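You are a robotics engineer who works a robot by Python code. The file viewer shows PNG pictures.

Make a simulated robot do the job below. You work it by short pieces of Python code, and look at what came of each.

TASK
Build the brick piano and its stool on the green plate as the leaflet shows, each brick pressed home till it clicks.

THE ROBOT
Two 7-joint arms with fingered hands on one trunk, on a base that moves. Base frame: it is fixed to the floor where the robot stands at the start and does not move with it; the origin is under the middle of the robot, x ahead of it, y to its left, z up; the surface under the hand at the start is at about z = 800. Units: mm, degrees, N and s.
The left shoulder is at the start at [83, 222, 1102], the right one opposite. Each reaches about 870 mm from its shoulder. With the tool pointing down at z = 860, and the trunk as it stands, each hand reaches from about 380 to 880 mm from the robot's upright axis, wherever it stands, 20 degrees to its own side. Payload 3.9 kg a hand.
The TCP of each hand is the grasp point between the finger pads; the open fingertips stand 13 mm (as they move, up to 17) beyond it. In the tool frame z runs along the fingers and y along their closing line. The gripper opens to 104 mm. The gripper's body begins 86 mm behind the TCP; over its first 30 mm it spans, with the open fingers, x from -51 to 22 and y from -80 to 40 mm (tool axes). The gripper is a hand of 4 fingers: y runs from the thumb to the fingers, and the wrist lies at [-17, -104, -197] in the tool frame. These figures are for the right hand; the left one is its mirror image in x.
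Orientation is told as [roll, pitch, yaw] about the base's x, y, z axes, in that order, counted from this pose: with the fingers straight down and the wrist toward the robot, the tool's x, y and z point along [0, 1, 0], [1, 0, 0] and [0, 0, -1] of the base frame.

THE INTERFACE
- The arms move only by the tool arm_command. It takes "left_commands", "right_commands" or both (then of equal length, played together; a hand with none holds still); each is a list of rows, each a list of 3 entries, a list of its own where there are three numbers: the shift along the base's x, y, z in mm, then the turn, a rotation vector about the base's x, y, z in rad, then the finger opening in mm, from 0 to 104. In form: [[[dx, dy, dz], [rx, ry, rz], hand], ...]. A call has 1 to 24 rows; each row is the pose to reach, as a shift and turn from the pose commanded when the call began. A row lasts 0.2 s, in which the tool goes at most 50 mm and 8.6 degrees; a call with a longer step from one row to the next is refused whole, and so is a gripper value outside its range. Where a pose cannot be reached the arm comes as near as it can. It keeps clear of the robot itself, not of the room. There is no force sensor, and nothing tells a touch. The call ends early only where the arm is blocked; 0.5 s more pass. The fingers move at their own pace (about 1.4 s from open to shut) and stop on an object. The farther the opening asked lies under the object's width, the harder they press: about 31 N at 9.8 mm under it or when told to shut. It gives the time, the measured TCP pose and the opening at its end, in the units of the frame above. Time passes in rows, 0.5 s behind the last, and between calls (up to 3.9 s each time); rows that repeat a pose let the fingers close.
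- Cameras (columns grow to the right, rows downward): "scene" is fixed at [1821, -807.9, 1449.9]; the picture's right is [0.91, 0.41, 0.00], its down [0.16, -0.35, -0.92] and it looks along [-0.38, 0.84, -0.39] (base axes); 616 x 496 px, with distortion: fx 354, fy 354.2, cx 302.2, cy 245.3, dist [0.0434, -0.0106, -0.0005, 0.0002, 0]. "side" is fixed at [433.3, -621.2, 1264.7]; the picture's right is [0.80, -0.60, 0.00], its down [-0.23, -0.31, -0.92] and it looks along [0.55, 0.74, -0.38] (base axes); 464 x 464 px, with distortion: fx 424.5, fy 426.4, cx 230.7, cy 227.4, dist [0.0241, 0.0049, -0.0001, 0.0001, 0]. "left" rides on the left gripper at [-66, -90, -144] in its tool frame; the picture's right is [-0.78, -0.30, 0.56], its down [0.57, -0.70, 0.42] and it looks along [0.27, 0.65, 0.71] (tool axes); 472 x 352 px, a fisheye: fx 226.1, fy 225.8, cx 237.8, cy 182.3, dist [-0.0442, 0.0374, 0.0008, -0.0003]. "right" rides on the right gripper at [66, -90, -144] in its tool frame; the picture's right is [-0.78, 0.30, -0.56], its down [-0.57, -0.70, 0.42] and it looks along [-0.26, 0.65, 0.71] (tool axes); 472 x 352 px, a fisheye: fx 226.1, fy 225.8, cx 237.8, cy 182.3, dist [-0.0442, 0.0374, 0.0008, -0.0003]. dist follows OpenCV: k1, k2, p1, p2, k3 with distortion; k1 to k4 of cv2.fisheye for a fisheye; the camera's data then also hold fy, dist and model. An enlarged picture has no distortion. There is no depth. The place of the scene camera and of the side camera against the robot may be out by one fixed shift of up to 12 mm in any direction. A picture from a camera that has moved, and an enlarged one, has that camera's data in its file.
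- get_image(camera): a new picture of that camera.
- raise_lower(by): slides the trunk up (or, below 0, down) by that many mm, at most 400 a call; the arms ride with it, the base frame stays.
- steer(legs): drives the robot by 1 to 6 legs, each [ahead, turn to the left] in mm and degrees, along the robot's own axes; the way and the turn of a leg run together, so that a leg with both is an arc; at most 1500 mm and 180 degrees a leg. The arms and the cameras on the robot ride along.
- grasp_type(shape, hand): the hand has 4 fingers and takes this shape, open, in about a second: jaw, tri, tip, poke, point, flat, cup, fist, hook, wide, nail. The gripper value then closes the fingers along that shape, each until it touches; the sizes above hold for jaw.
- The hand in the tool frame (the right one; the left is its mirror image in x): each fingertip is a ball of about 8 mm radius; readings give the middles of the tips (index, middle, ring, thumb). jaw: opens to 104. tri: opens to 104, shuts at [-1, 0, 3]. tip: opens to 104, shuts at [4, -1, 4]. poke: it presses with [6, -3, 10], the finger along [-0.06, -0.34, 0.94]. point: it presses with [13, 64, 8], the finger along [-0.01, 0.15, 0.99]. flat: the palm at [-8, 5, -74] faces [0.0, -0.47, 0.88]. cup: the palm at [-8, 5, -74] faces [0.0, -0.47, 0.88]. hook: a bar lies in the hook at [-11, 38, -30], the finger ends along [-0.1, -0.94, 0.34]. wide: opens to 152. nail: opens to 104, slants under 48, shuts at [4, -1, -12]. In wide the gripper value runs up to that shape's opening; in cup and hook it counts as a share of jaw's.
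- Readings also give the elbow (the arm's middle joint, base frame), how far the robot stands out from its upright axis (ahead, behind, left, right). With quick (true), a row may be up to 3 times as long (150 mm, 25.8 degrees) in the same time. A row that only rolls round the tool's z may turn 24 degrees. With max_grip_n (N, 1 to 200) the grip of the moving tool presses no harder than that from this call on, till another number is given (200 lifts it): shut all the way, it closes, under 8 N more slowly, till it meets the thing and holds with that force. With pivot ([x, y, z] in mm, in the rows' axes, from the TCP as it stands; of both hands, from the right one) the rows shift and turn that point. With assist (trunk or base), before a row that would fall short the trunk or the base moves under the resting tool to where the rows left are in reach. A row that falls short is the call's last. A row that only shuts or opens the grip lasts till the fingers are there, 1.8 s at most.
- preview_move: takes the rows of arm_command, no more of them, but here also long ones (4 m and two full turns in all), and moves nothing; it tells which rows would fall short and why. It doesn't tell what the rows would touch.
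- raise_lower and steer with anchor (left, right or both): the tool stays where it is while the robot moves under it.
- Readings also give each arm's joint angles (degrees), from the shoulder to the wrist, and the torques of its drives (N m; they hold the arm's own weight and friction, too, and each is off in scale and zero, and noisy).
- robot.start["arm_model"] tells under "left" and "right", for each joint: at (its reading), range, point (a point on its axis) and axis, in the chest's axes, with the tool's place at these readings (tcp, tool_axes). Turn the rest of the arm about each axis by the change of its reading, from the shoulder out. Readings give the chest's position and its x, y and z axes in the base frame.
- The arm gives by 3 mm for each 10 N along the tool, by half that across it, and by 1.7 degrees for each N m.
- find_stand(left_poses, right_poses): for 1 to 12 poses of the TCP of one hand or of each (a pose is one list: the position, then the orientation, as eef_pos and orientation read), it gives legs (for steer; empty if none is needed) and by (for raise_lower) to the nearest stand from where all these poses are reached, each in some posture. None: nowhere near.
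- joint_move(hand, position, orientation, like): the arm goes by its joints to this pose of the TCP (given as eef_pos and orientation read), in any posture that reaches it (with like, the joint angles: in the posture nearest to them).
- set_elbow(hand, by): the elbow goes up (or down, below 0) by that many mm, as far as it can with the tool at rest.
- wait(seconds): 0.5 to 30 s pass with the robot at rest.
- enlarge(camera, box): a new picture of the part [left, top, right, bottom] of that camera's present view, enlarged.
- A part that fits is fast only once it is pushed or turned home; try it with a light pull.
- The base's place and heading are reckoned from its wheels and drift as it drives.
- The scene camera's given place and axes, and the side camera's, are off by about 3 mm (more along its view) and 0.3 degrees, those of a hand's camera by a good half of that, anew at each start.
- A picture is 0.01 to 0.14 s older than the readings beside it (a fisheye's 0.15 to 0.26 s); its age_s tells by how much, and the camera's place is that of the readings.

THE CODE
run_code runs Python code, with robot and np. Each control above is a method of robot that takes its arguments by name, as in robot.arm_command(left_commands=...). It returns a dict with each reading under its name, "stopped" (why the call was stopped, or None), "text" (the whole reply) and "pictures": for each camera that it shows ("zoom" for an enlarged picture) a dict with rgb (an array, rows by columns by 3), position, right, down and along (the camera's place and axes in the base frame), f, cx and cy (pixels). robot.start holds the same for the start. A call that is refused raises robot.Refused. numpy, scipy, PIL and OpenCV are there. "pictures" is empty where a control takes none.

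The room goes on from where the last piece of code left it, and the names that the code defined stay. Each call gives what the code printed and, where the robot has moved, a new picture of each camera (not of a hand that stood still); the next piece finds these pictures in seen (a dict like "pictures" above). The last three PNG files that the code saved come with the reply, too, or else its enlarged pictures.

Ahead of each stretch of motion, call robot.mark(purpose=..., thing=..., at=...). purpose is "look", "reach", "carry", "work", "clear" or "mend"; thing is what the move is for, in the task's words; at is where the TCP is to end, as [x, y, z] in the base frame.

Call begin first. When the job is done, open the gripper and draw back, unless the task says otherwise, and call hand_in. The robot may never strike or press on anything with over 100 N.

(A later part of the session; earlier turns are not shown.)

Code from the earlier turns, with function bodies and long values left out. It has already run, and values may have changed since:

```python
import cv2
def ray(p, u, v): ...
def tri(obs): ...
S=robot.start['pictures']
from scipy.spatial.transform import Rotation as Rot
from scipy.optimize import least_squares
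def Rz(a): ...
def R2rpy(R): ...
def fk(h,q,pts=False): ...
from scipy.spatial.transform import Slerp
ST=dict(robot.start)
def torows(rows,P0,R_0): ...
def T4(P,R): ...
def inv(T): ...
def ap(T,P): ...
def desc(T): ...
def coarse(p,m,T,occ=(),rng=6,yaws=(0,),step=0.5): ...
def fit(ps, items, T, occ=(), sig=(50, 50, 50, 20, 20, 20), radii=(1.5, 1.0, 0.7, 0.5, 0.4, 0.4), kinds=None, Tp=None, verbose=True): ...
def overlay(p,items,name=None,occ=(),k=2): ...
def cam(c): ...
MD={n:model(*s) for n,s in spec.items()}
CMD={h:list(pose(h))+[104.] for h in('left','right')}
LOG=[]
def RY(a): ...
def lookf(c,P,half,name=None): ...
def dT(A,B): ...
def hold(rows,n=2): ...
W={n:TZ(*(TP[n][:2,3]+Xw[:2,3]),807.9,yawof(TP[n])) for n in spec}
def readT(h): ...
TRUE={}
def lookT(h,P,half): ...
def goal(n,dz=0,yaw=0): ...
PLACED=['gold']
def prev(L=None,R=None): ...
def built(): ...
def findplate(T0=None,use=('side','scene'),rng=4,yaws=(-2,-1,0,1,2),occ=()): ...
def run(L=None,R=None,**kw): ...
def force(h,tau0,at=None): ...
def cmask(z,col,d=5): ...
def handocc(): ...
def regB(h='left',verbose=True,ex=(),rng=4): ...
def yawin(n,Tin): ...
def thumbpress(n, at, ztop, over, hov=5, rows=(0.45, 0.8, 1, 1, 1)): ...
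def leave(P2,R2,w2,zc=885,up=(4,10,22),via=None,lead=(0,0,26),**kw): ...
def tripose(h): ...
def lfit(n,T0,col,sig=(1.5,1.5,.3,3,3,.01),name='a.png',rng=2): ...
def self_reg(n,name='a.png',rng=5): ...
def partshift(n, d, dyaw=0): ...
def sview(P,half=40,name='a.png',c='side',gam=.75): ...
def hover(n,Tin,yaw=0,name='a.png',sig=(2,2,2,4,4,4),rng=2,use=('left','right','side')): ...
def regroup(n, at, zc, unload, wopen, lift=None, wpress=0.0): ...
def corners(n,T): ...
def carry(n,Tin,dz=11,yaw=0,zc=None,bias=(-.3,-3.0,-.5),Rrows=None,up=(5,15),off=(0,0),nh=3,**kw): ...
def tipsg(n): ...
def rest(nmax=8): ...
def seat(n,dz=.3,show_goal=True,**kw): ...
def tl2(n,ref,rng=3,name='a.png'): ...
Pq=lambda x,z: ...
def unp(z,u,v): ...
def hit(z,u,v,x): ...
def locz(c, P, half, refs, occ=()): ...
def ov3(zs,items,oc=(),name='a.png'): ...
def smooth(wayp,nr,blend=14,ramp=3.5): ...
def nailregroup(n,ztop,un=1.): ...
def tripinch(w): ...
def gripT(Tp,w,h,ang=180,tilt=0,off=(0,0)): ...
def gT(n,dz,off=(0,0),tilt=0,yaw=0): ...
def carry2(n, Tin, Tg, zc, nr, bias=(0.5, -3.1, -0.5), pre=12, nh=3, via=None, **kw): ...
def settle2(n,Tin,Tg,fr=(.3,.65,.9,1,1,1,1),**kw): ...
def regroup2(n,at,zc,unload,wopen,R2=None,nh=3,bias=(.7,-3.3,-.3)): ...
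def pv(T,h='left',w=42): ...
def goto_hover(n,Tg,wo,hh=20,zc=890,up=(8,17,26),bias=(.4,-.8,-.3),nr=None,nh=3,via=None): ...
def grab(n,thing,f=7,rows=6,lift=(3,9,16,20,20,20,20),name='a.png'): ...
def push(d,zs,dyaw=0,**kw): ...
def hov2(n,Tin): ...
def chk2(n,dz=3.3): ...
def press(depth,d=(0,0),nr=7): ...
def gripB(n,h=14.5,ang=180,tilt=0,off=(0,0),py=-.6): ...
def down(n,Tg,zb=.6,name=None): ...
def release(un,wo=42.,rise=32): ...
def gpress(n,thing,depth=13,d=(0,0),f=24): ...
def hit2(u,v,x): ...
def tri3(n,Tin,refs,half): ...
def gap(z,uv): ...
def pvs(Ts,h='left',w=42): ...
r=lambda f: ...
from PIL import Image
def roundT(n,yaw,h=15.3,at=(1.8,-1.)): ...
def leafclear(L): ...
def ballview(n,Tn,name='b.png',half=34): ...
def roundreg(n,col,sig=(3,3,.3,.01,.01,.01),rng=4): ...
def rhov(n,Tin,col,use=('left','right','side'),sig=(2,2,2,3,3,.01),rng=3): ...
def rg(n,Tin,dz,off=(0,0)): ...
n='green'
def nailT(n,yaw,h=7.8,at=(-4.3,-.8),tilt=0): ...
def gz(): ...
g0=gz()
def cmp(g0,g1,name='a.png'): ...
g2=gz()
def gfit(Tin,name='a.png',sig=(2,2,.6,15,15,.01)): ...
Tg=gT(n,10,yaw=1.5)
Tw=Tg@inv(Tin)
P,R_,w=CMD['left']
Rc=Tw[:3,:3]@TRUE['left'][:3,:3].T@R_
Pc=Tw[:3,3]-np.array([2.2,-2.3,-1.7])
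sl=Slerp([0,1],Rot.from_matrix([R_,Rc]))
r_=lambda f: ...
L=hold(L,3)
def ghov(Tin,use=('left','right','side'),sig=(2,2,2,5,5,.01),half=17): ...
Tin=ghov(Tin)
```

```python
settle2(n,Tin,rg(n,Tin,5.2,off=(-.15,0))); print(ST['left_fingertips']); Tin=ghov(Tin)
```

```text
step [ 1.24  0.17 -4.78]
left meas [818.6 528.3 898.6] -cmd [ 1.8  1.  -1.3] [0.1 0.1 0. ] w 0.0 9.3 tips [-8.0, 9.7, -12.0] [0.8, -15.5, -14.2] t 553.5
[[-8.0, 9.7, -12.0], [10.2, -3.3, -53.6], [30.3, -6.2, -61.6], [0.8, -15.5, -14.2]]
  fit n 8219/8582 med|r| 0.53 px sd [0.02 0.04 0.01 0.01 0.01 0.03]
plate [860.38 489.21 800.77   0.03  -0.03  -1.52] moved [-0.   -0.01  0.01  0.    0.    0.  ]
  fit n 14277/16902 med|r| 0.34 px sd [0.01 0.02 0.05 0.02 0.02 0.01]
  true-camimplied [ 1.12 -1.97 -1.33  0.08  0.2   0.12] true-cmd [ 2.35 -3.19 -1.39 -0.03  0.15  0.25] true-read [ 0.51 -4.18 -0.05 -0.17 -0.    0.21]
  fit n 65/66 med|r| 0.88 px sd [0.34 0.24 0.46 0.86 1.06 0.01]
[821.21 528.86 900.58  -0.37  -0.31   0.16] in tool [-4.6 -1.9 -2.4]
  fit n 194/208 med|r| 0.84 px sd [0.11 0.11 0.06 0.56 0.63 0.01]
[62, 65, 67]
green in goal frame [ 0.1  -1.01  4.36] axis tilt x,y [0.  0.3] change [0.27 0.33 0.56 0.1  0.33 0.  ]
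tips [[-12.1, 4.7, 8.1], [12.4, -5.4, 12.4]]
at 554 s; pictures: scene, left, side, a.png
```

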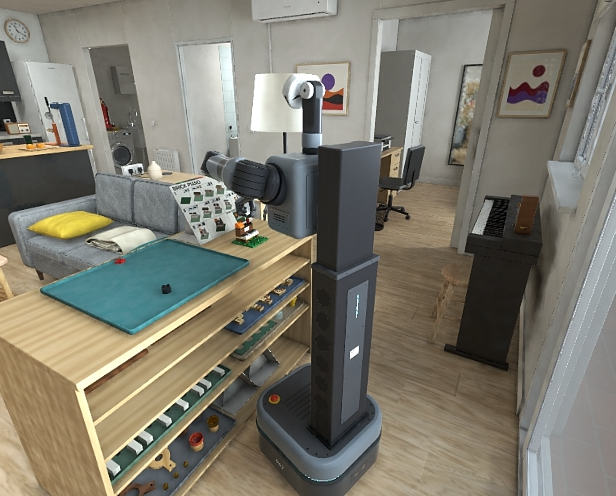

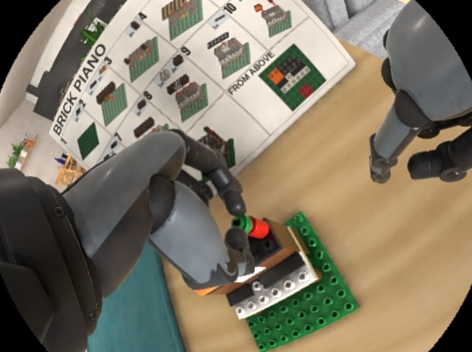

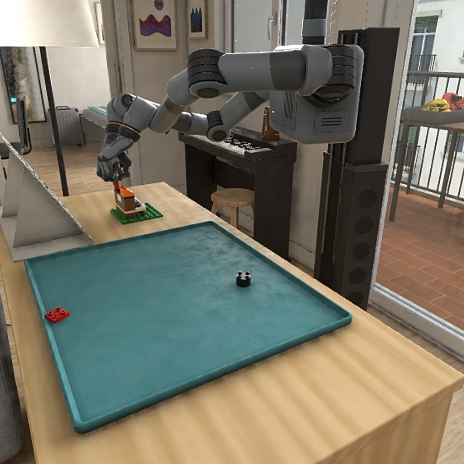

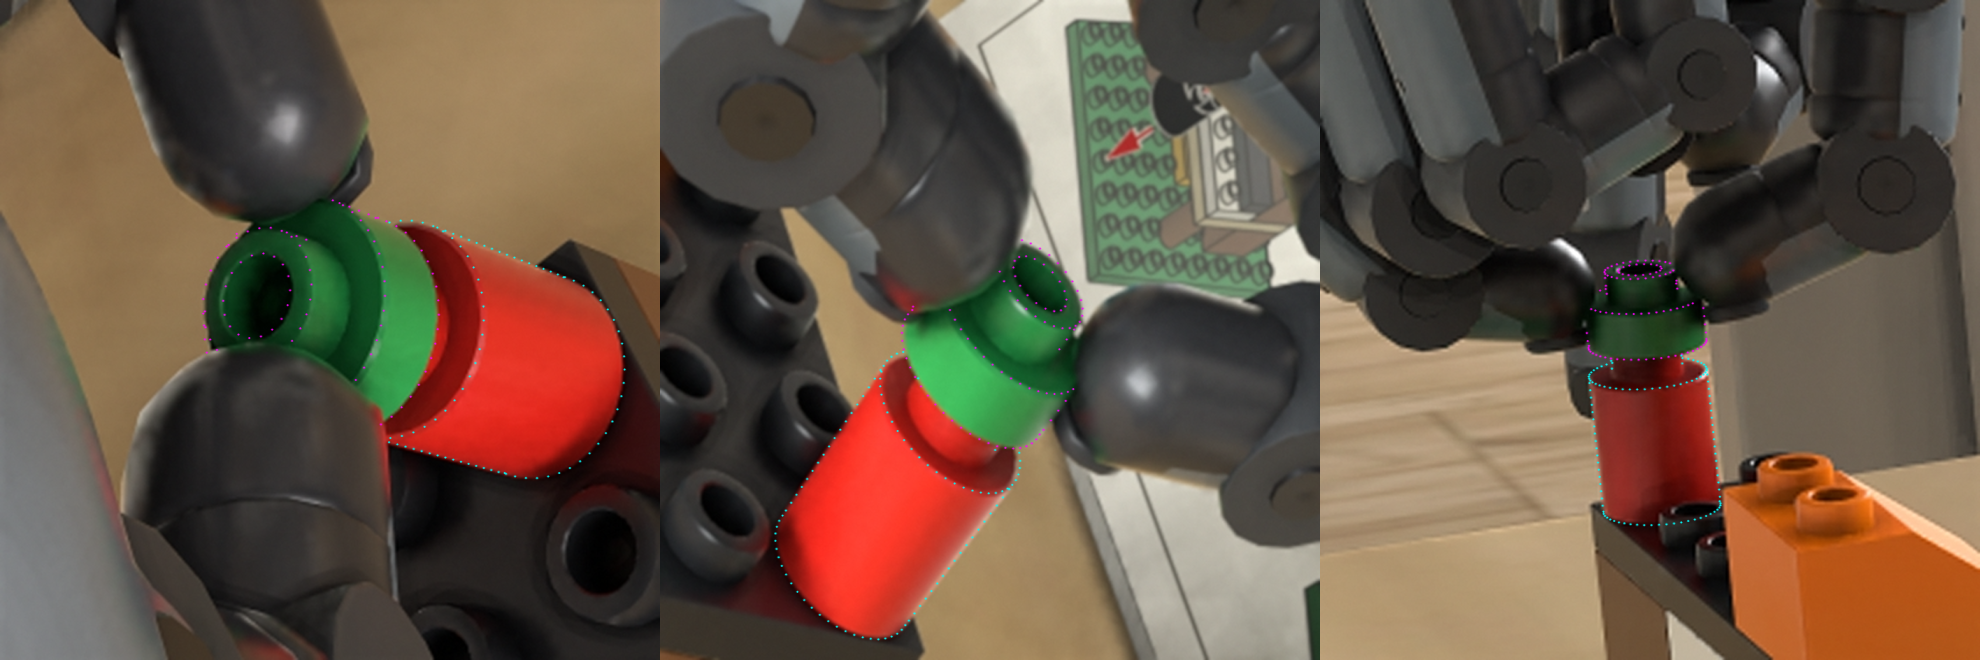

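```python
P,R_,w=CMD['left']; run([(P+[0,.45,.1],R_,w)]+[(P+[0,.75,.1],R_,w)]*4); Tin=ghov(Tin)
```

```text
left meas [820.  528.9 898.1] -cmd [ 3.2  0.8 -1.9] [0.1 0.1 0. ] w 0.0 8.6 tips [-7.6, 9.4, -11.9] [-1.5, -16.5, -12.7] t 554.8
  fit n 8235/8590 med|r| 0.54 px sd [0.02 0.04 0.01 0.01 0.01 0.03]
plate [860.59 489.42 800.78   0.03  -0.03  -1.73] moved [ 0.21  0.21  0.    0.   -0.   -0.21]
  fit n 13502/16029 med|r| 0.33 px sd [0.01 0.02 0.05 0.02 0.02 0.01]
  true-camimplied [ 1.31 -3.16  1.17  0.03  0.07 -0.13] true-cmd [ 2.81 -2.33 -1.7  -0.01  0.12  0.03] true-read [-0.42 -3.17  0.24 -0.16 -0.03 -0.01]
  fit n 62/64 med|r| 0.99 px sd [0.37 0.25 0.48 0.86 1.07 0.01]
[821.9  530.71 900.53  -0.35   0.85  -0.07] in tool [-4.9 -2.1 -2.6]
  fit n 176/189 med|r| 0.95 px sd [0.12 0.11 0.06 0.58 0.65 0.01]
[58, 63, 55]
green in goal frame [0.47 0.46 4.13] axis tilt x,y [-0.5 -0.1] change [ 0.35  0.28  0.38  0.49 -1.39  0.  ]
tips [[-12.0, 4.1, 8.1], [13.4, -3.5, 10.7]]
at 555 s; pictures: scene, side, a.png
```

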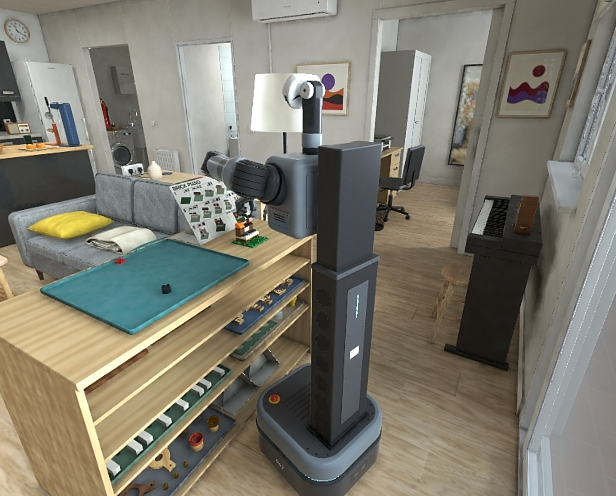

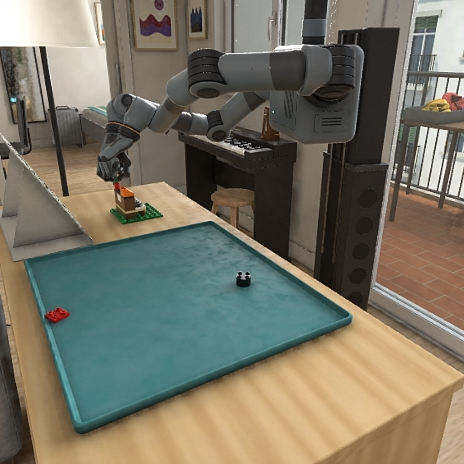

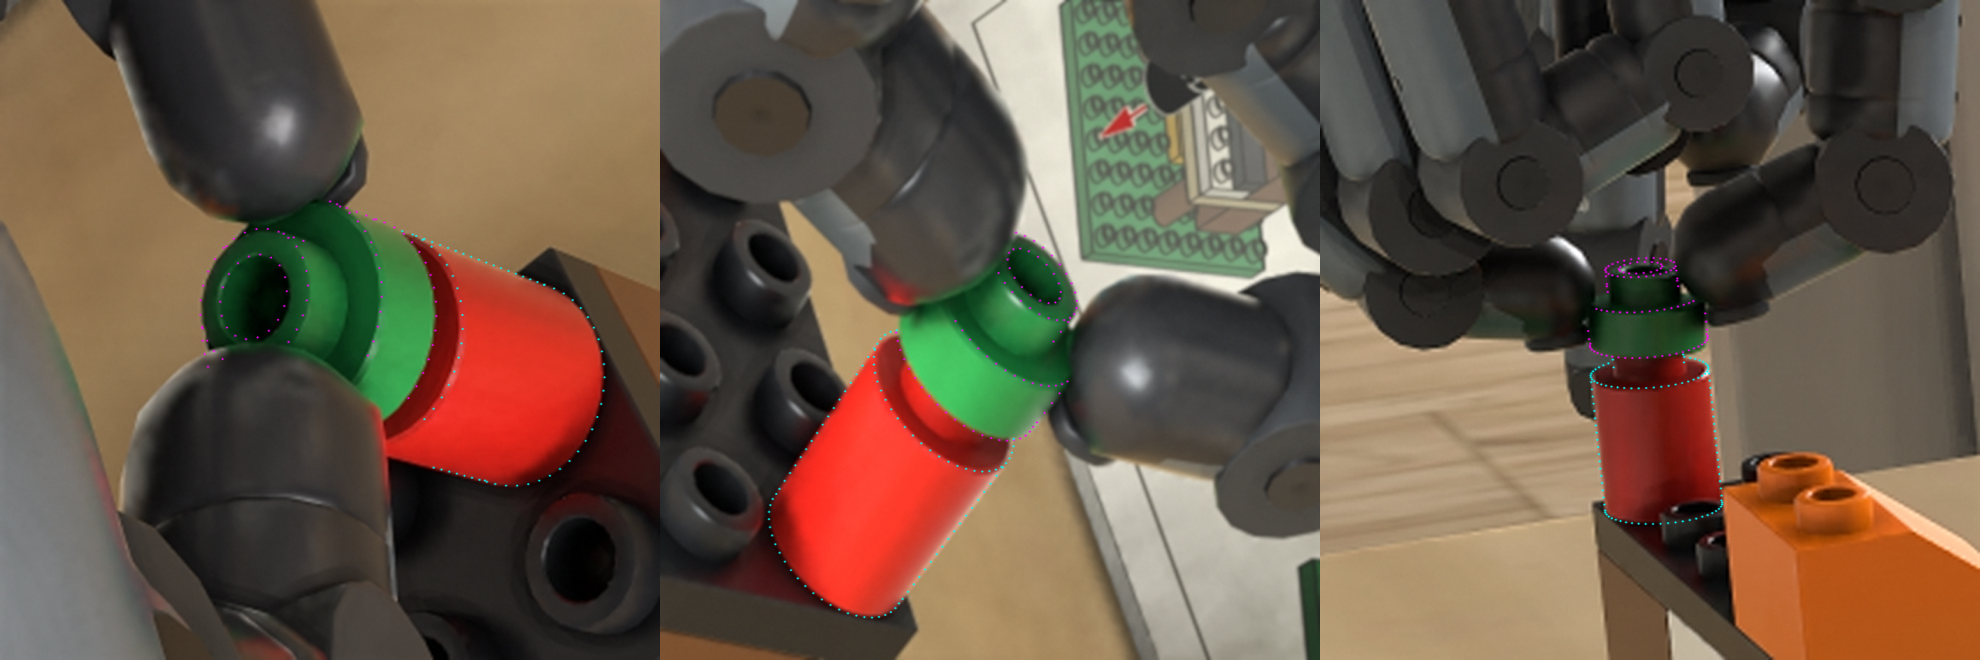

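```python
robot.mark(purpose='work',thing='green round plate',at=[float(x) for x in (gT(n,0)@inv(Tin))[:3,3]])
push((-.4,-.4),(0,.7,1.5,2.2)); Tin=ghov(Tin)
```

```text
left meas [818.1 529.4 898.7] -cmd [1.7 1.7 0.9] [0.1 0.1 0. ] w 0.0 9.0 tips [-7.6, 9.4, -11.9] [-0.1, -16.0, -13.4] t 556.3
[1.9 0.1 3.5] [[-7.6, 9.4, -11.9], [10.2, -3.3, -53.6], [30.3, -6.2, -61.6], [-0.1, -16.0, -13.4]]
  fit n 8226/8590 med|r| 0.54 px sd [0.02 0.04 0.01 0.01 0.01 0.03]
plate [860.39 489.54 800.78   0.04  -0.03  -1.6 ] moved [-0.21  0.12  0.    0.   -0.    0.13]
  fit n 13851/16538 med|r| 0.32 px sd [0.01 0.02 0.05 0.02 0.02 0.01]
  true-camimplied [ 0.06 -3.98 -1.35  0.06  0.26  0.1 ] true-cmd [ 2.28 -2.19 -0.15  0.02  0.16  0.23] true-read [ 0.55 -3.93 -1.02 -0.13  0.01  0.2 ]
  fit n 67/69 med|r| 0.97 px sd [0.39 0.27 0.5  0.84 0.95 0.03]
[821.98 530.53 899.81  -1.28   2.17   0.12] in tool [-5.  -3.1 -2.5]
  fit n 198/212 med|r| 0.76 px sd [0.1  0.09 0.06 0.5  0.61 0.01]
[62, 67, 69]
green in goal frame [ 0.06 -0.17  2.98] axis tilt x,y [4.4 1.8] change [-0.46 -0.12 -0.05 -0.34  2.29 -0.  ]
tips [[-12.9, 4.2, 7.6], [11.5, -4.8, 12.9]]
at 556 s; pictures: scene, side, a.png
```

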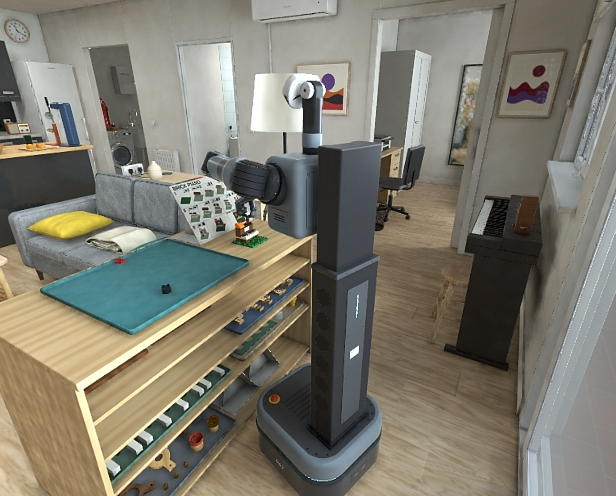

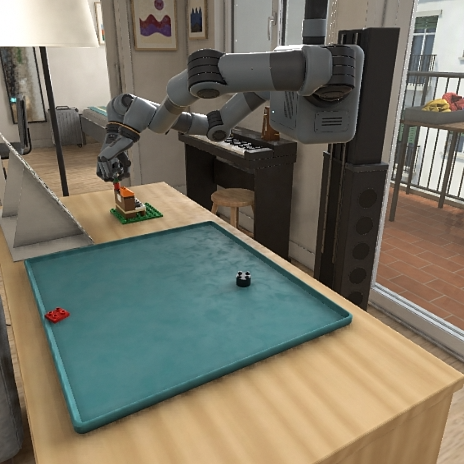

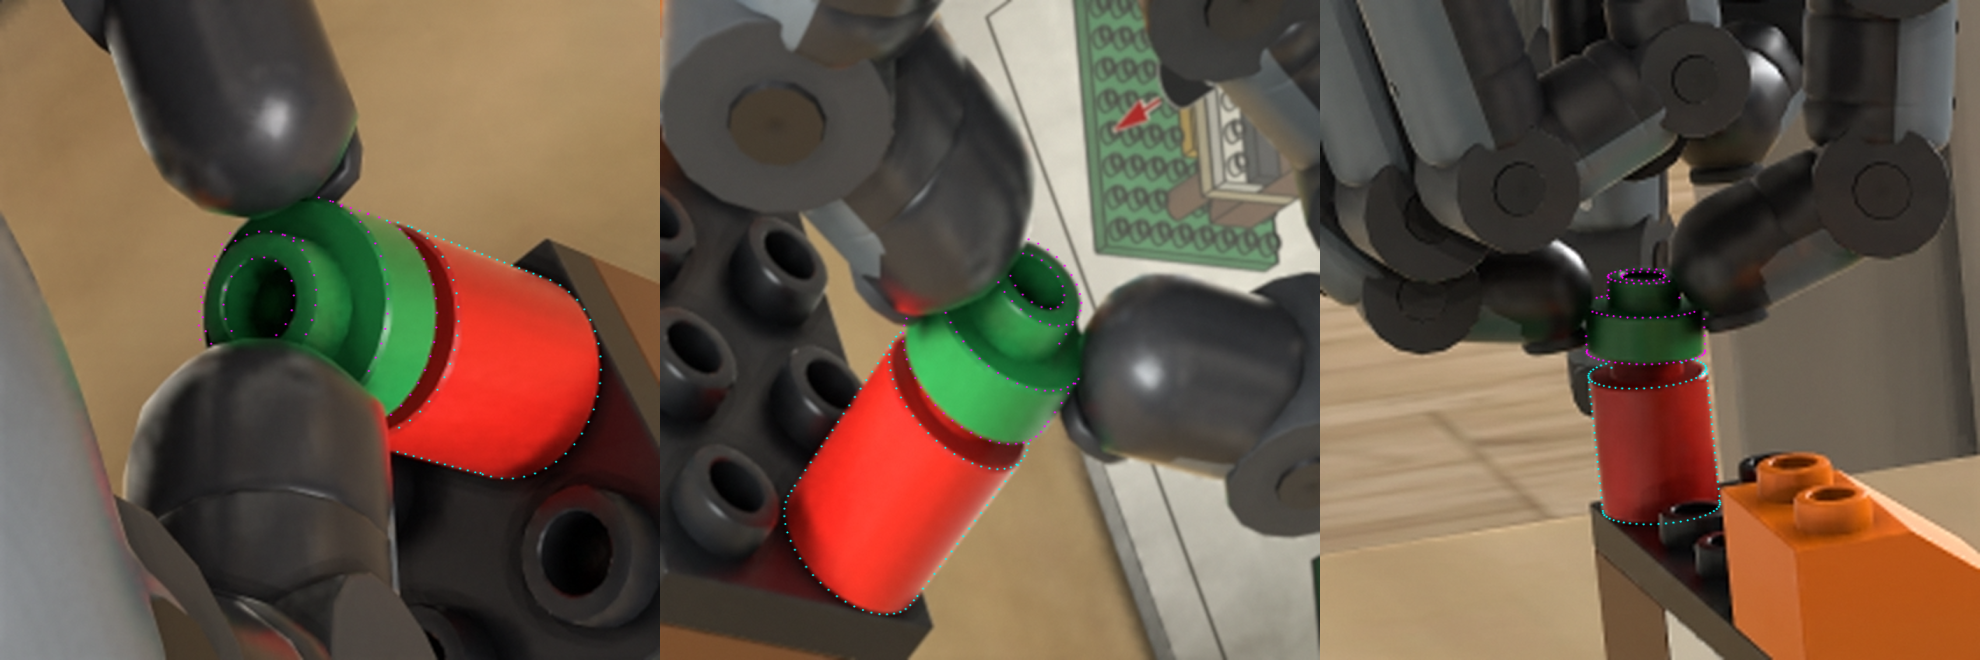

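```python
P,R_,w=CMD['left']; tau0=np.array(LOG[-3][-1]['left_joint torques'])
run([(P+np.array([-.3,0,0])*min(1,z*4)+[0,0,-6.0*z],R_,0.) for z in (.08,.28,.56,.85,1,1,1,1)],max_grip_n=5); print(force('left',tau0),ST['left_fingertips']); Tin=ghov(Tin)
```

```text
left meas [818.3 530.5 893.3] -cmd [2.2 2.8 1.5] [0.  0.2 0.1] w 0.0 9.8 tips [-8.1, 9.2, -12.0] [0.0, -16.2, -13.9] t 558.0
[ 2.2 -1.8  7.7] [[-8.1, 9.2, -12.0], [10.5, -2.6, -55.2], [30.2, -4.4, -63.5], [0.0, -16.2, -13.9]]
  fit n 8213/8578 med|r| 0.53 px sd [0.02 0.04 0.01 0.01 0.01 0.03]
plate [860.27 489.55 800.78   0.03  -0.03  -1.55] moved [-0.12  0.02  0.   -0.   -0.    0.05]
  fit n 13380/16204 med|r| 0.31 px sd [0.01 0.02 0.05 0.02 0.02 0.01]
  true-camimplied [ 0.67 -4.34 -0.45  0.01  0.14  0.06] true-cmd [ 2.5  -2.12  2.32  0.12  0.22  0.23] true-read [ 0.27 -4.96  0.86  0.08  0.07  0.1 ]
  fit n 64/66 med|r| 0.82 px sd [0.34 0.24 0.46 0.87 1.08 0.05]
[820.65 529.96 895.78   0.56   0.07   0.19] in tool [-4.4 -1.9 -2. ]
  fit n 197/211 med|r| 0.78 px sd [0.1  0.1  0.05 0.52 0.58 0.01]
[59, 63, 75]
green in goal frame [-0.2  -0.07  0.14] axis tilt x,y [ 1.6 -0.3] change [ 0.46  0.54  1.14 -0.22  1.48  0.  ]
tips [[-11.9, 4.9, 7.6], [12.6, -4.5, 12.3]]
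at 558 s; pictures: scene, left, side, a.png
```

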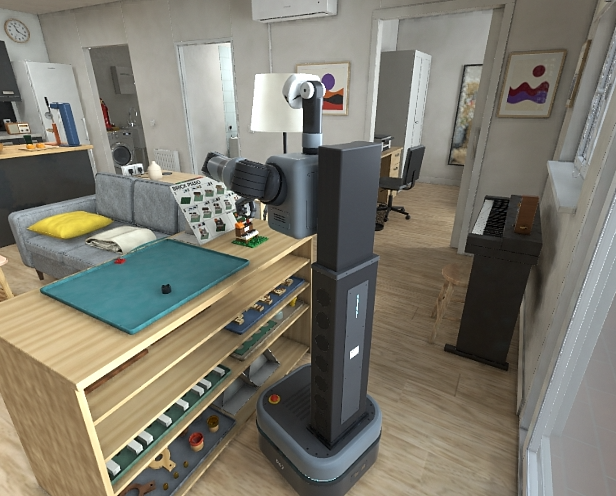

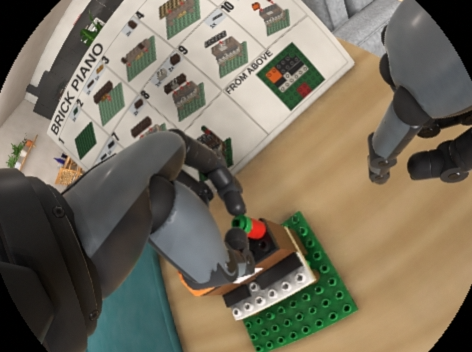

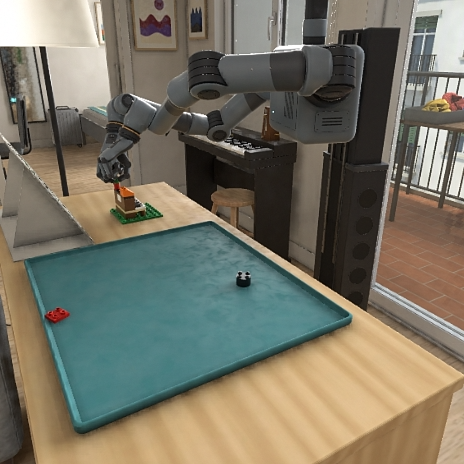

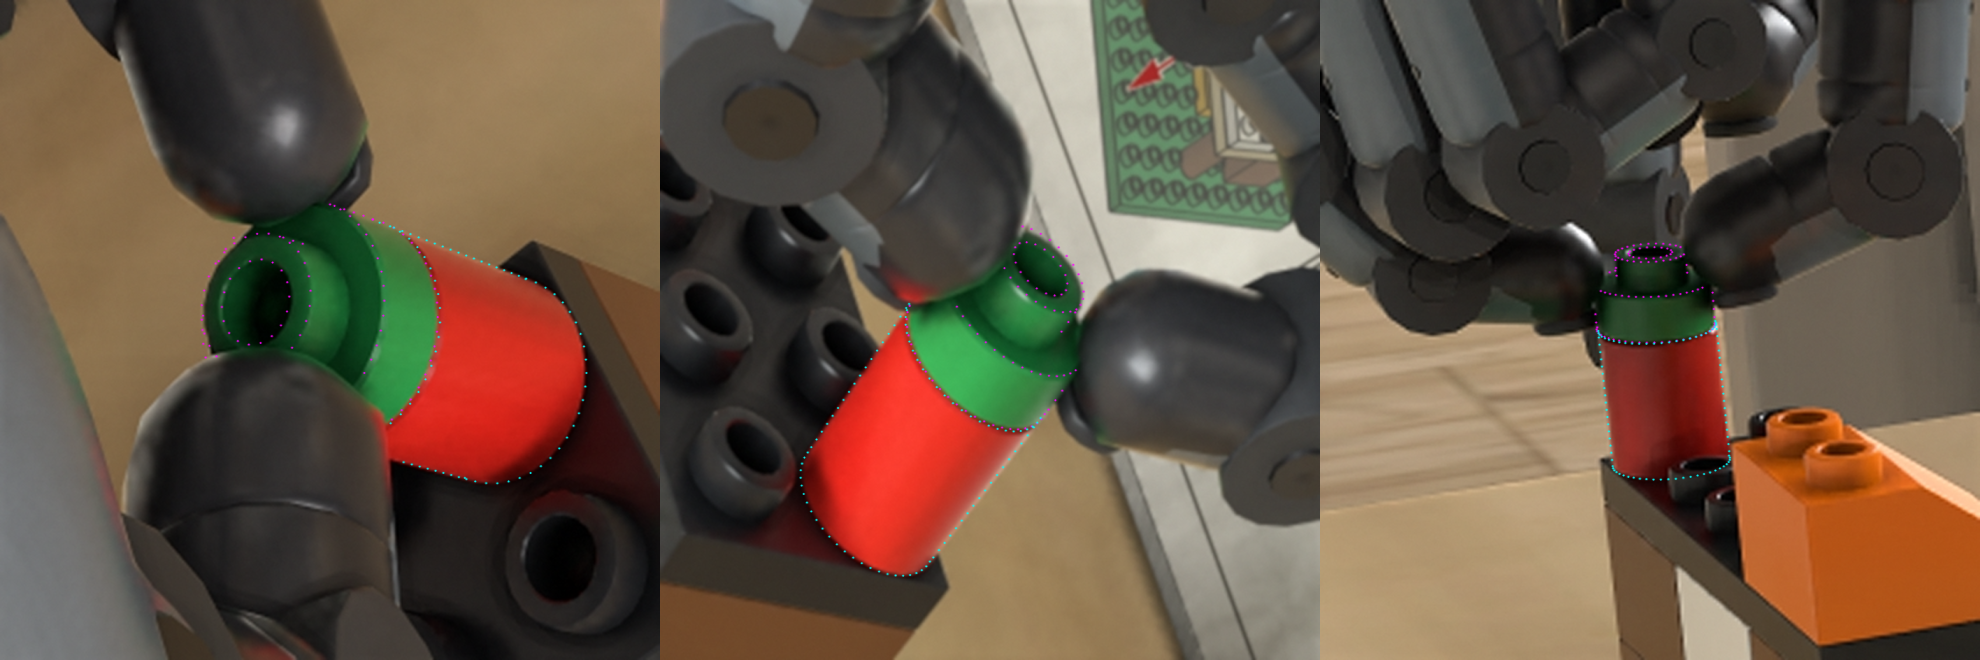

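```python
PLACED.append(n); W[n]=goal(n)
g=goal('blackround')[:3,3]; print(g, CMD['left'][0])
for y in (262,268.5,273,277):
    print(y,pvs([T4(g+[0,0,60],RY(230)),T4(g+[0,0,40],RY(y)),T4(g+[0,0,15],RY(y))])[:420].replace('\n',' | '))
for y in (141.7,231.7):
    print('pick',y,pvs([T4(W['blackround'][:3,3]+[0,0,60],RY(y)),T4(W['blackround'][:3,3]+[0,0,18],RY(y))])[:420].replace('\n',' | '))
```

```text
[908.2462893  488.25475142 807.20795054] [816.06773832 527.65861923 891.8387206 ]
262 every row is in reach | 
268.5 left hand would fall short: row 4 (row 4: the arm would meet the robot's body; short by 25.0 mm and 2.0 degrees; the last pose is in reach with the trunk moved by -100.0 mm; with assist the robot looks for a place from which the rows are in reach) | 
273 left hand would fall short: row 3, 4 (row 3: the arm would meet the robot's body; short by 3.0 mm and 6.0 degrees; the last pose is in reach with the trunk moved by -100.0 mm; with assist the robot looks for a place from which the rows are in reach) | 
277 left hand would fall short: row 3, 4 (row 3: the arm would meet the robot's body; short by 4.0 mm and 10.0 degrees; the last pose is in reach with the trunk moved by -150.0 mm; with assist the robot looks for a place from which the rows are in reach) | 
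pick 141.7 every row is in reach | 
pick 231.7 every row is in reach |
at 558 s; pictures: scene, side
```

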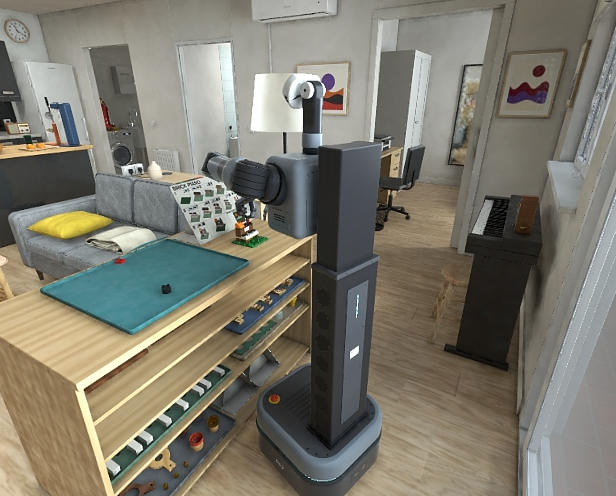

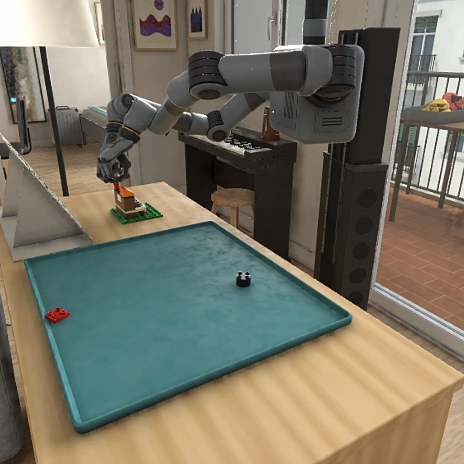

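```python
def pv2(Ts,dR,w=42):
    P,R_,_=CMD['left']; L=[(P+[0,0,50],R_,w)]+[(T[:3,3],T[:3,:3],w) for T in Ts]; Pr,Rr,wr=CMD['right']
    Rw=[(Pr+dR,Rr,wr)]*len(L)
    t=robot.preview_move(left_commands=torows(L,P,R_),right_commands=torows(Rw,Pr,Rr))['text']; return t.split('left fingertips')[0][:500].replace('\n',' | ')
for dR in ([0,60,0],[0,120,0],[40,180,0]):
  for y in (268.5,277):
    print(dR,y,pv2([T4(g+[0,0,60],RY(230)),T4(g+[0,0,40],RY(y)),T4(g+[0,0,12],RY(y))],np.array(dR,float)))
```

```text
[0, 60, 0] 268.5 left hand would fall short: row 4 (row 4: the arm would meet the robot's body; short by 28.0 mm and 2.0 degrees; the last pose is in reach with the trunk moved by -100.0 mm; with assist the robot looks for a place from which the rows are in reach) | 
[0, 60, 0] 277 left hand would fall short: row 3, 4 (row 3: the arm would meet the robot's body; short by 4.0 mm and 10.0 degrees; the last pose is in reach with the trunk moved by -150.0 mm; with assist the robot looks for a place from which the rows are in reach) | 
[0, 120, 0] 268.5 left hand would fall short: row 4 (row 4: the arm would meet the robot's body; short by 28.0 mm and 2.0 degrees; the last pose is in reach with the trunk moved by -100.0 mm; with assist the robot looks for a place from which the rows are in reach) | 
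[0, 120, 0] 277 left hand would fall short: row 3, 4 (row 3: the arm would meet the robot's body; short by 4.0 mm and 10.0 degrees; the last pose is in reach with the trunk moved by -150.0 mm; with assist the robot looks for a place from which the rows are in reach) | 
[40, 180, 0] 268.5 left hand would fall short: row 4 (row 4: the arm would meet the robot's body; short by 28.0 mm and 2.0 degrees; the last pose is in reach with the trunk moved by -100.0 mm; with assist the robot looks for a place from which the rows are in reach) | 
[40, 180, 0] 277 left hand would fall short: row 3, 4 (row 3: the arm would meet the robot's body; short by 4.0 mm and 10.0 degrees; the last pose is in reach with the trunk moved by -150.0 mm; with assist the robot looks for a place from which the rows are in reach) |
at 558 s; pictures: scene, side
```

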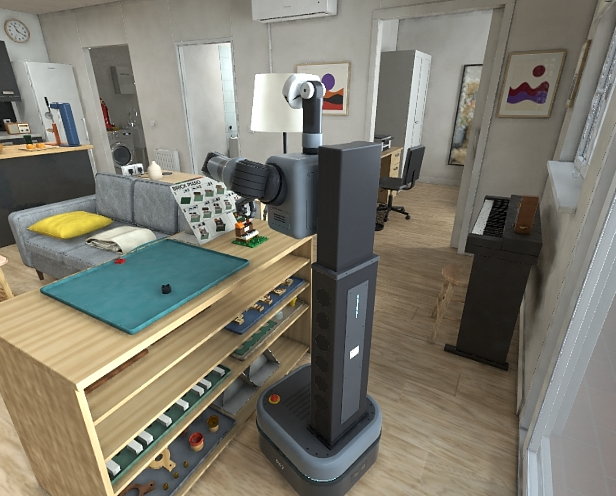

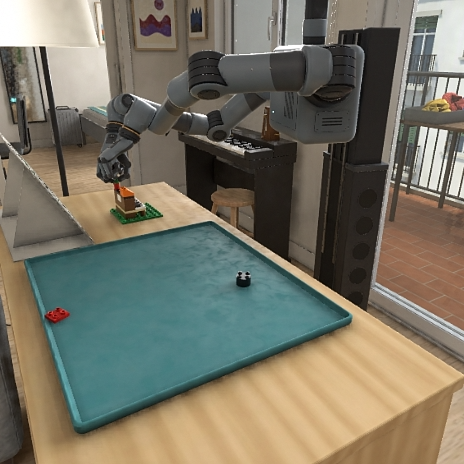

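```python
print(ST['left_joint angles'],ST['chest position'],ST['right_joint angles'])
def ps(T): return [float(x) for x in T[:3,3]]+[float(x) for x in R2rpy(T[:3,:3])]
r=robot.find_stand(left_poses=[ps(T4(g+[0,0,12],RY(277))),ps(T4(g+[0,0,50],RY(277))),ps(T4(np.array([526,33,803.]),RY(210))),ps(T4(np.array([891,-53,826.]),RY(232)))]); print(r['text'][:400])
```

```text
[92.8, 11.8, -101.1, 73.4, 64.6, -73.6, 104.0] [1363.4, 224.5, 1202.0] [30.1, 34.3, -8.4, 85.1, 61.0, -90.4, -46.7]
legs: [[0.0, -90.0], [-75.0, 0.0], [0.0, 30.0]]
by: -100.0
at 558 s; pictures: scene, side
```

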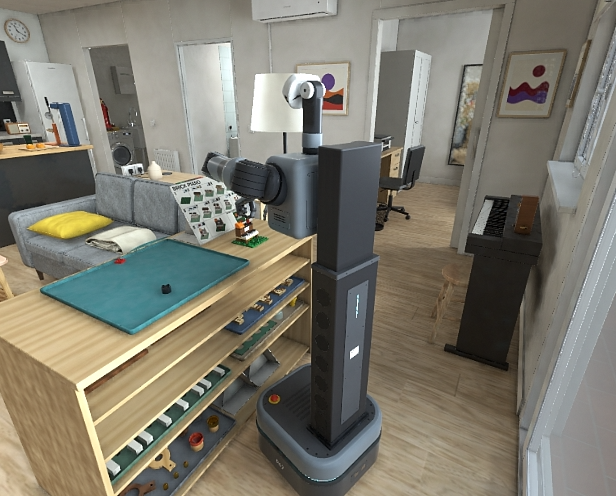

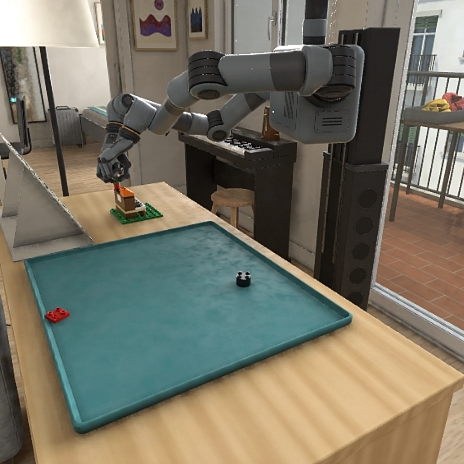

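```python
CA=np.array(ST['chest axes']).T; CP=np.array(ST['chest position'])
def fam(T,dz,CA=CA,CP=CP,q0=(92,0,-92,45,92,-105,166)):
    P=CA.T@(T[:3,3]-CP-[0,0,dz]); R=CA.T@T[:3,:3]; out=[]
    for q3 in (-130,-120,-110,-100,-90,-80,-70,-60,-45):
        def f(x):
            q=np.r_[x[:2],q3,x[2:]]; p,r=fk('left',q); return np.r_[p-P,200*Rot.from_matrix(r@R.T).as_rotvec()]
        o=least_squares(f,np.delete(np.array(q0,float),2)); q=np.r_[o.x[:2],q3,o.x[2:]]
        if np.linalg.norm(o.fun)<1: out.append((q.round(0).astype(int).tolist(),fk('left',q,True)[2][3][0].round(0).astype(int).tolist()))
    return out
for y,z,dz in [(262,15,0),(268.5,15,0),(268.5,40,0),(268.5,15,-100),(277,12,-100),(277,12,-150),(277,12,-200),(277,50,-150)]:
    print('yaw',y,'z',z,'trunk',dz)
    for q,e in fam(T4(g+[0,0,z],RY(y)),dz):
        if abs(q[5])<122 and q[6]<180: print('   ',q,e)
```

```text
yaw 262 z 15 trunk 0
    [98, -22, -130, 34, 130, -93, 164] [300, 21, -28]
    [95, -19, -120, 36, 119, -95, 167] [310, 34, -31]
    [91, -16, -110, 38, 106, -98, 170] [318, 47, -41]
    [86, -14, -100, 39, 94, -103, 171] [322, 58, -56]
    [80, -13, -90, 39, 81, -107, 170] [320, 65, -74]
    [74, -15, -80, 38, 67, -111, 169] [312, 65, -92]
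    [70, -17, -70, 35, 53, -114, 165] [301, 60, -106]
    [67, -21, -60, 31, 39, -115, 161] [289, 50, -114]
    [65, -26, -45, 24, 21, -114, 156] [274, 33, -113]
yaw 268.5 z 15 trunk 0
    [90, -27, -130, 18, 128, -100, 164] [281, 14, -65]
    [88, -25, -120, 19, 117, -101, 166] [285, 18, -65]
    [87, -22, -110, 25, 107, -102, 169] [297, 29, -60]
    [84, -20, -100, 27, 96, -104, 170] [302, 37, -66]
    [80, -19, -90, 27, 83, -107, 170] [301, 41, -75]
    [77, -21, -80, 24, 70, -109, 168] [294, 37, -85]
    [75, -24, -70, 19, 58, -110, 165] [283, 27, -88]
yaw 268.5 z 40 trunk 0
    [101, -22, -130, 32, 136, -96, 168] [301, 20, -17]
    [98, -18, -120, 35, 125, -98, 171] [311, 32, -18]
    [94, -15, -110, 38, 113, -101, 173] [320, 44, -25]
    [89, -13, -100, 39, 101, -104, 175] [325, 56, -38]
    [84, -12, -90, 39, 88, -109, 176] [326, 64, -56]
    [79, -13, -80, 39, 75, -113, 175] [321, 66, -74]
    [74, -16, -70, 37, 61, -116, 172] [311, 63, -90]
    [70, -19, -60, 33, 47, -118, 169] [300, 54, -101]
    [68, -25, -45, 27, 28, -118, 163] [283, 37, -103]
yaw 268.5 z 15 trunk -100
    [117, -16, -130, 45, 147, -95, 167] [302, 19, 58]
    [113, -11, -120, 48, 136, -98, 171] [318, 38, 56]
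    [107, -7, -110, 50, 124, -101, 176] [332, 56, 45]
    [101, -5, -100, 52, 112, -106, 179] [343, 73, 26]
yaw 277 z 12 trunk -100
    [112, -17, -130, 37, 149, -100, 172] [305, 20, 37]
    [109, -13, -120, 40, 138, -101, 176] [317, 34, 37]
yaw 277 z 12 trunk -150
    [120, -14, -130, 42, 154, -102, 171] [300, 21, 75]
    [117, -10, -120, 44, 143, -103, 175] [314, 37, 75]
yaw 277 z 12 trunk -200
    [126, -12, -130, 43, 158, -105, 169] [292, 21, 104]
    [123, -8, -120, 46, 147, -106, 174] [306, 38, 104]
    [118, -4, -110, 48, 137, -109, 178] [321, 55, 98]
yaw 277 z 50 trunk -150
    [125, -13, -130, 43, 157, -104, 170] [294, 21, 98]
    [121, -8, -120, 46, 146, -105, 174] [308, 37, 98]
    [117, -5, -110, 48, 136, -108, 179] [323, 55, 92]
at 558 s; pictures: none, as the robot has not moved
```

```python
B0=np.array([1363.2,226.2,0])
def stand(dh,fw=0,dy=0):
    Rr=Rz(dh); hd=np.radians(160.8+dh); return Rr@CA, B0+Rr@(CP-B0)+np.array([np.cos(hd),np.sin(hd),0])*fw+[0,dy,0]
def margin(q): return min(q[1]+14,115-abs(q[5]),172-abs(q[6]),164-abs(q[4]),q[3]-25)
def fam2(T,dz,ca,cp,q0=(92,0,-92,45,92,-105,166)):
    P=ca.T@(T[:3,3]-cp-[0,0,dz]); R=ca.T@T[:3,:3]; out=[]
    for q3 in range(-145,-20,10):
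        def f(x):
            q=np.r_[x[:2],q3,x[2:]]; p,r=fk('left',q); return np.r_[p-P,200*Rot.from_matrix(r@R.T).as_rotvec()]
        o=least_squares(f,np.delete(np.array(q0,float),2),max_nfev=40); q=np.r_[o.x[:2],q3,o.x[2:]]
        if np.linalg.norm(o.fun)<1: out.append(q)
    return out
Ts=T4(g+[0,4,15],RY(277))
for dh,dy in [(-10,0),(-20,0),(-30,0),(0,80),(0,150),(0,220),(-10,100),(10,220)]:
  for dz in (0,-100):
    ca,cp=stand(dh,0,dy); F=fam2(Ts,dz,ca,cp)
    if F: q=max(F,key=margin); print(dh,dy,dz,round(margin(q),1),q.round(0).astype(int).tolist())
```

```text
-10 0 0 -1.7 [104, -14, -145, 44, 158, -87, 174]
-10 0 -100 -3.8 [119, -4, -135, 58, 156, -90, 176]
-20 0 0 -5.6 [109, 0, -145, 64, 159, -77, 178]
-20 0 -100 -2.2 [124, 4, -145, 73, 165, -81, 174]
-30 0 0 -10.6 [110, 15, -145, 79, 154, -70, 183]
-30 0 -100 -8.5 [124, 20, -145, 87, 158, -76, 180]
0 80 0 -3.4 [115, -17, -145, 58, 161, -78, 170]
0 80 -100 0.6 [128, -6, -135, 70, 159, -83, 171]
0 150 0 2.2 [122, -11, -145, 79, 161, -65, 170]
0 150 -100 -1.3 [132, 4, -135, 90, 154, -73, 173]
0 220 0 -0.9 [124, -2, -145, 95, 154, -56, 173]
0 220 -100 -1.3 [141, 1, -145, 102, 165, -62, 163]
-10 100 0 -3.0 [118, -3, -145, 80, 159, -67, 175]
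-10 100 -100 -3.3 [133, 1, -145, 87, 167, -72, 169]
10 220 0 -2.2 [128, -16, -145, 83, 163, -61, 164]
10 220 -100 4.8 [138, 0, -135, 93, 155, -68, 167]
at 558 s; pictures: none, as the robot has not moved
```

```python
for c in('side','scene'): S[c]=cam(c)
Tt=TRUE['left']; c0=ap(Tt,[12,5,-32])
ZK=[lookf('side',c0,48),lookf('scene',c0,48),lookT('right',c0,48)]
for z,nm in zip(ZK,'abc'):
    im=(255*(np.asarray(z['rgb'])/255.)**.7).astype(np.uint8); im=cv2.resize(im,None,fx=2,fy=2,interpolation=cv2.INTER_CUBIC); print(im.shape); Image.fromarray(im).save(nm+'.png')
```

```text
(928, 928, 3)
(1000, 1232, 3)
(944, 944, 3)
at 558 s; pictures: a.png, b.png, c.png
```

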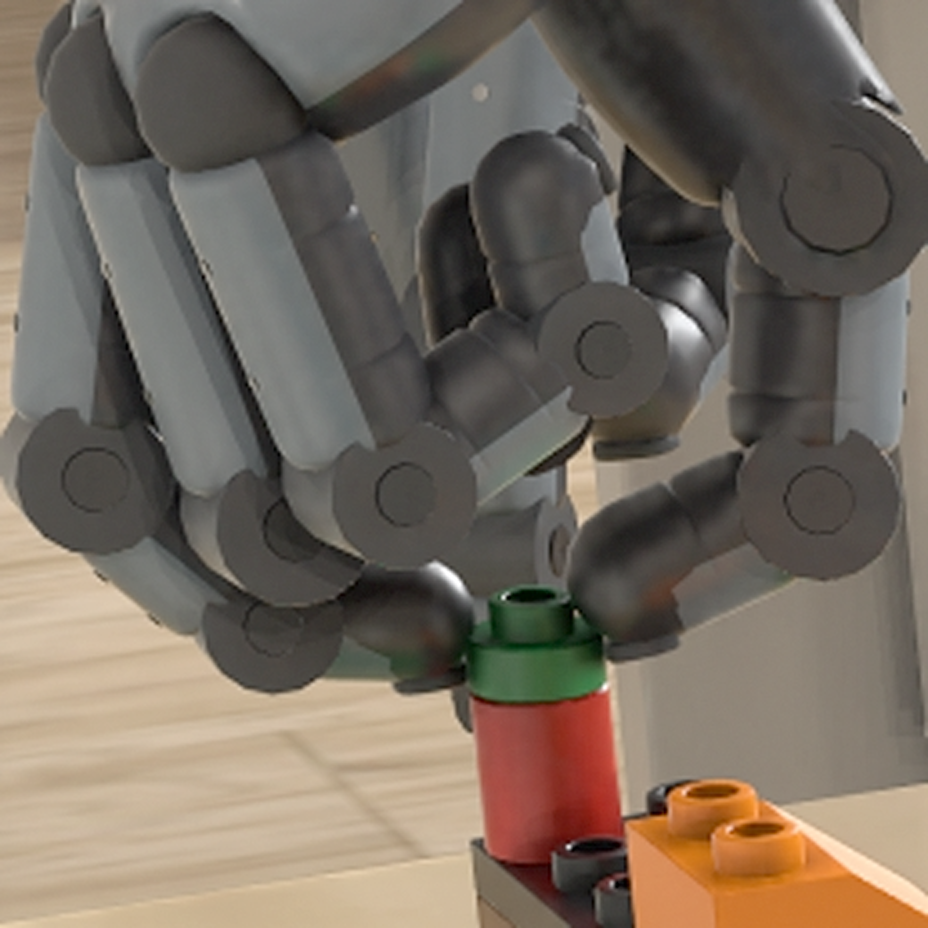

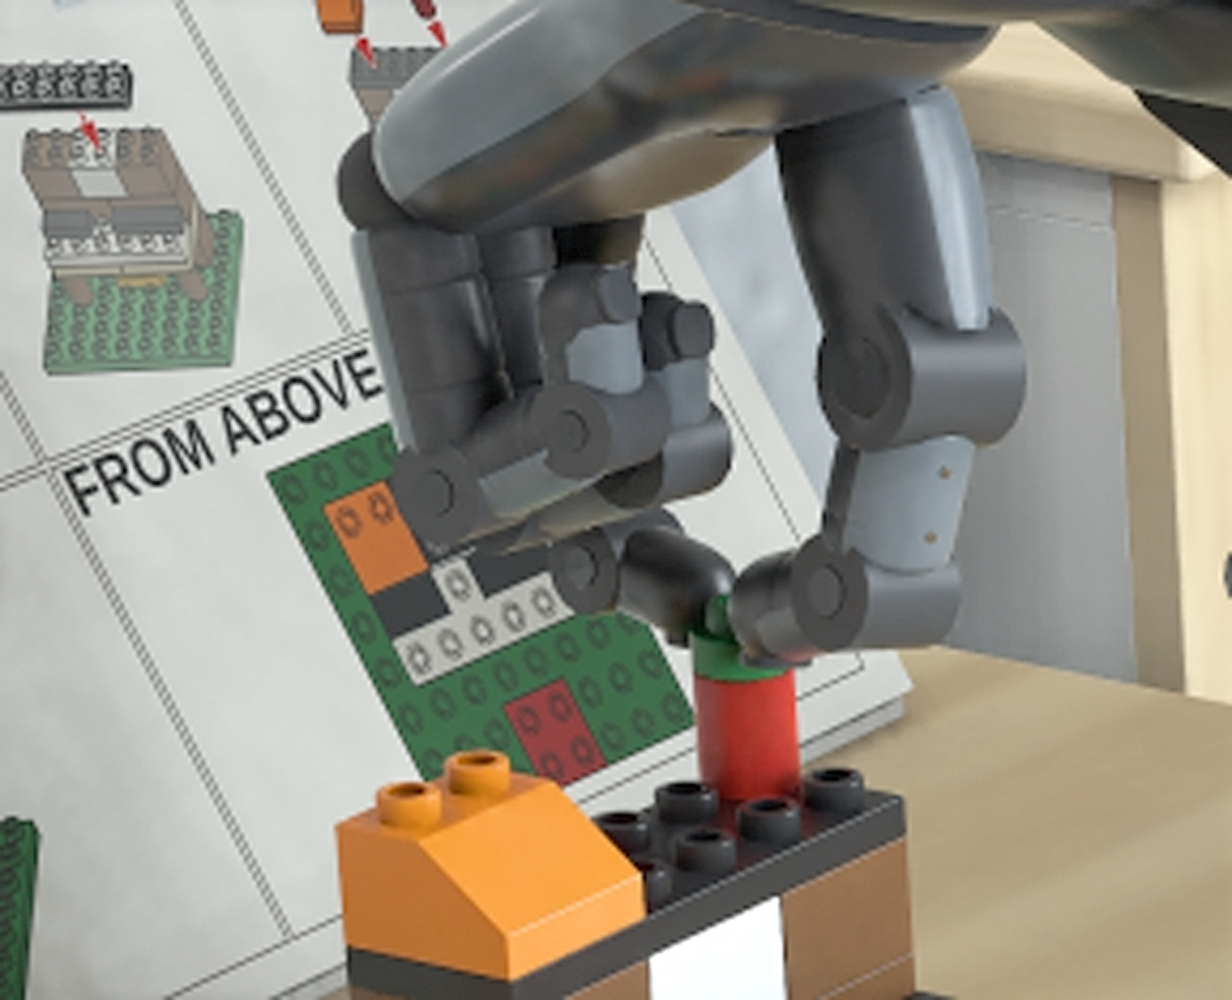

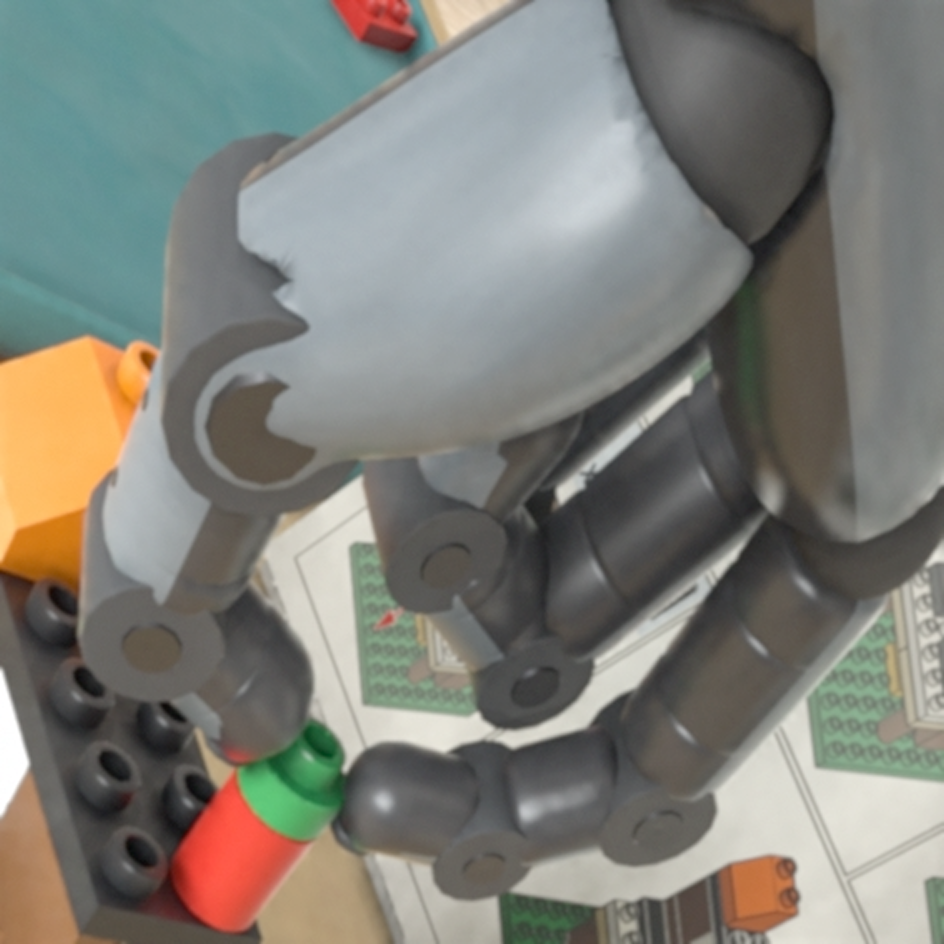

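```python
sd,sc,rt=ZK; Ti=inv(TRUE['left'])
for nm,a,b_ in [('ring PIP outer',(406,495),(434,492)),('ring DIP outer',(603,350),(572,432)),('thumb IP',(820,501),(822,592)),('index DIP',(273,630),(580,570)),('thumb MCP',(836,199),(852,375))]:
    X,e=tri([(sd,a[0]/2,a[1]/2),(sc,b_[0]/2,b_[1]/2)]); print(nm,ap(Ti,X).round(1),np.round(e,1))
def onx(z,u,v,x):
    o=ap(Ti,z['position']); d=Ti[:3,:3]@ray(z,u/2,v/2); return (o+d*(x-o[0])/d[0]).round(1)
print('middle PIP',onx(sd,293,530,20),onx(rt,535,684,3),'middle DIP',onx(rt,445,565,3))
print('radius',72/2*np.linalg.norm(np.array(sd['position'])-c0)/sd['f'])
```

```text
ring PIP outer [ 40.3  18.  -35.9] [0.5 0.5]
ring DIP outer [ 36.9  -6.9 -47.3] [0.5 0.5]
thumb IP [ 12.7 -34.  -21.7] [0.5 0.5]
index DIP [ -1.7  26.5 -15.7] [0.4 0.4]
thumb MCP [ 13.  -41.6 -55.6] [0.7 0.7]
middle PIP [ 20.   26.6 -30.1] [  3.   26.9 -30. ] middle DIP [  3.   -1.1 -39. ]
radius 8.490317519461342
at 558 s; pictures: none, as the robot has not moved
```

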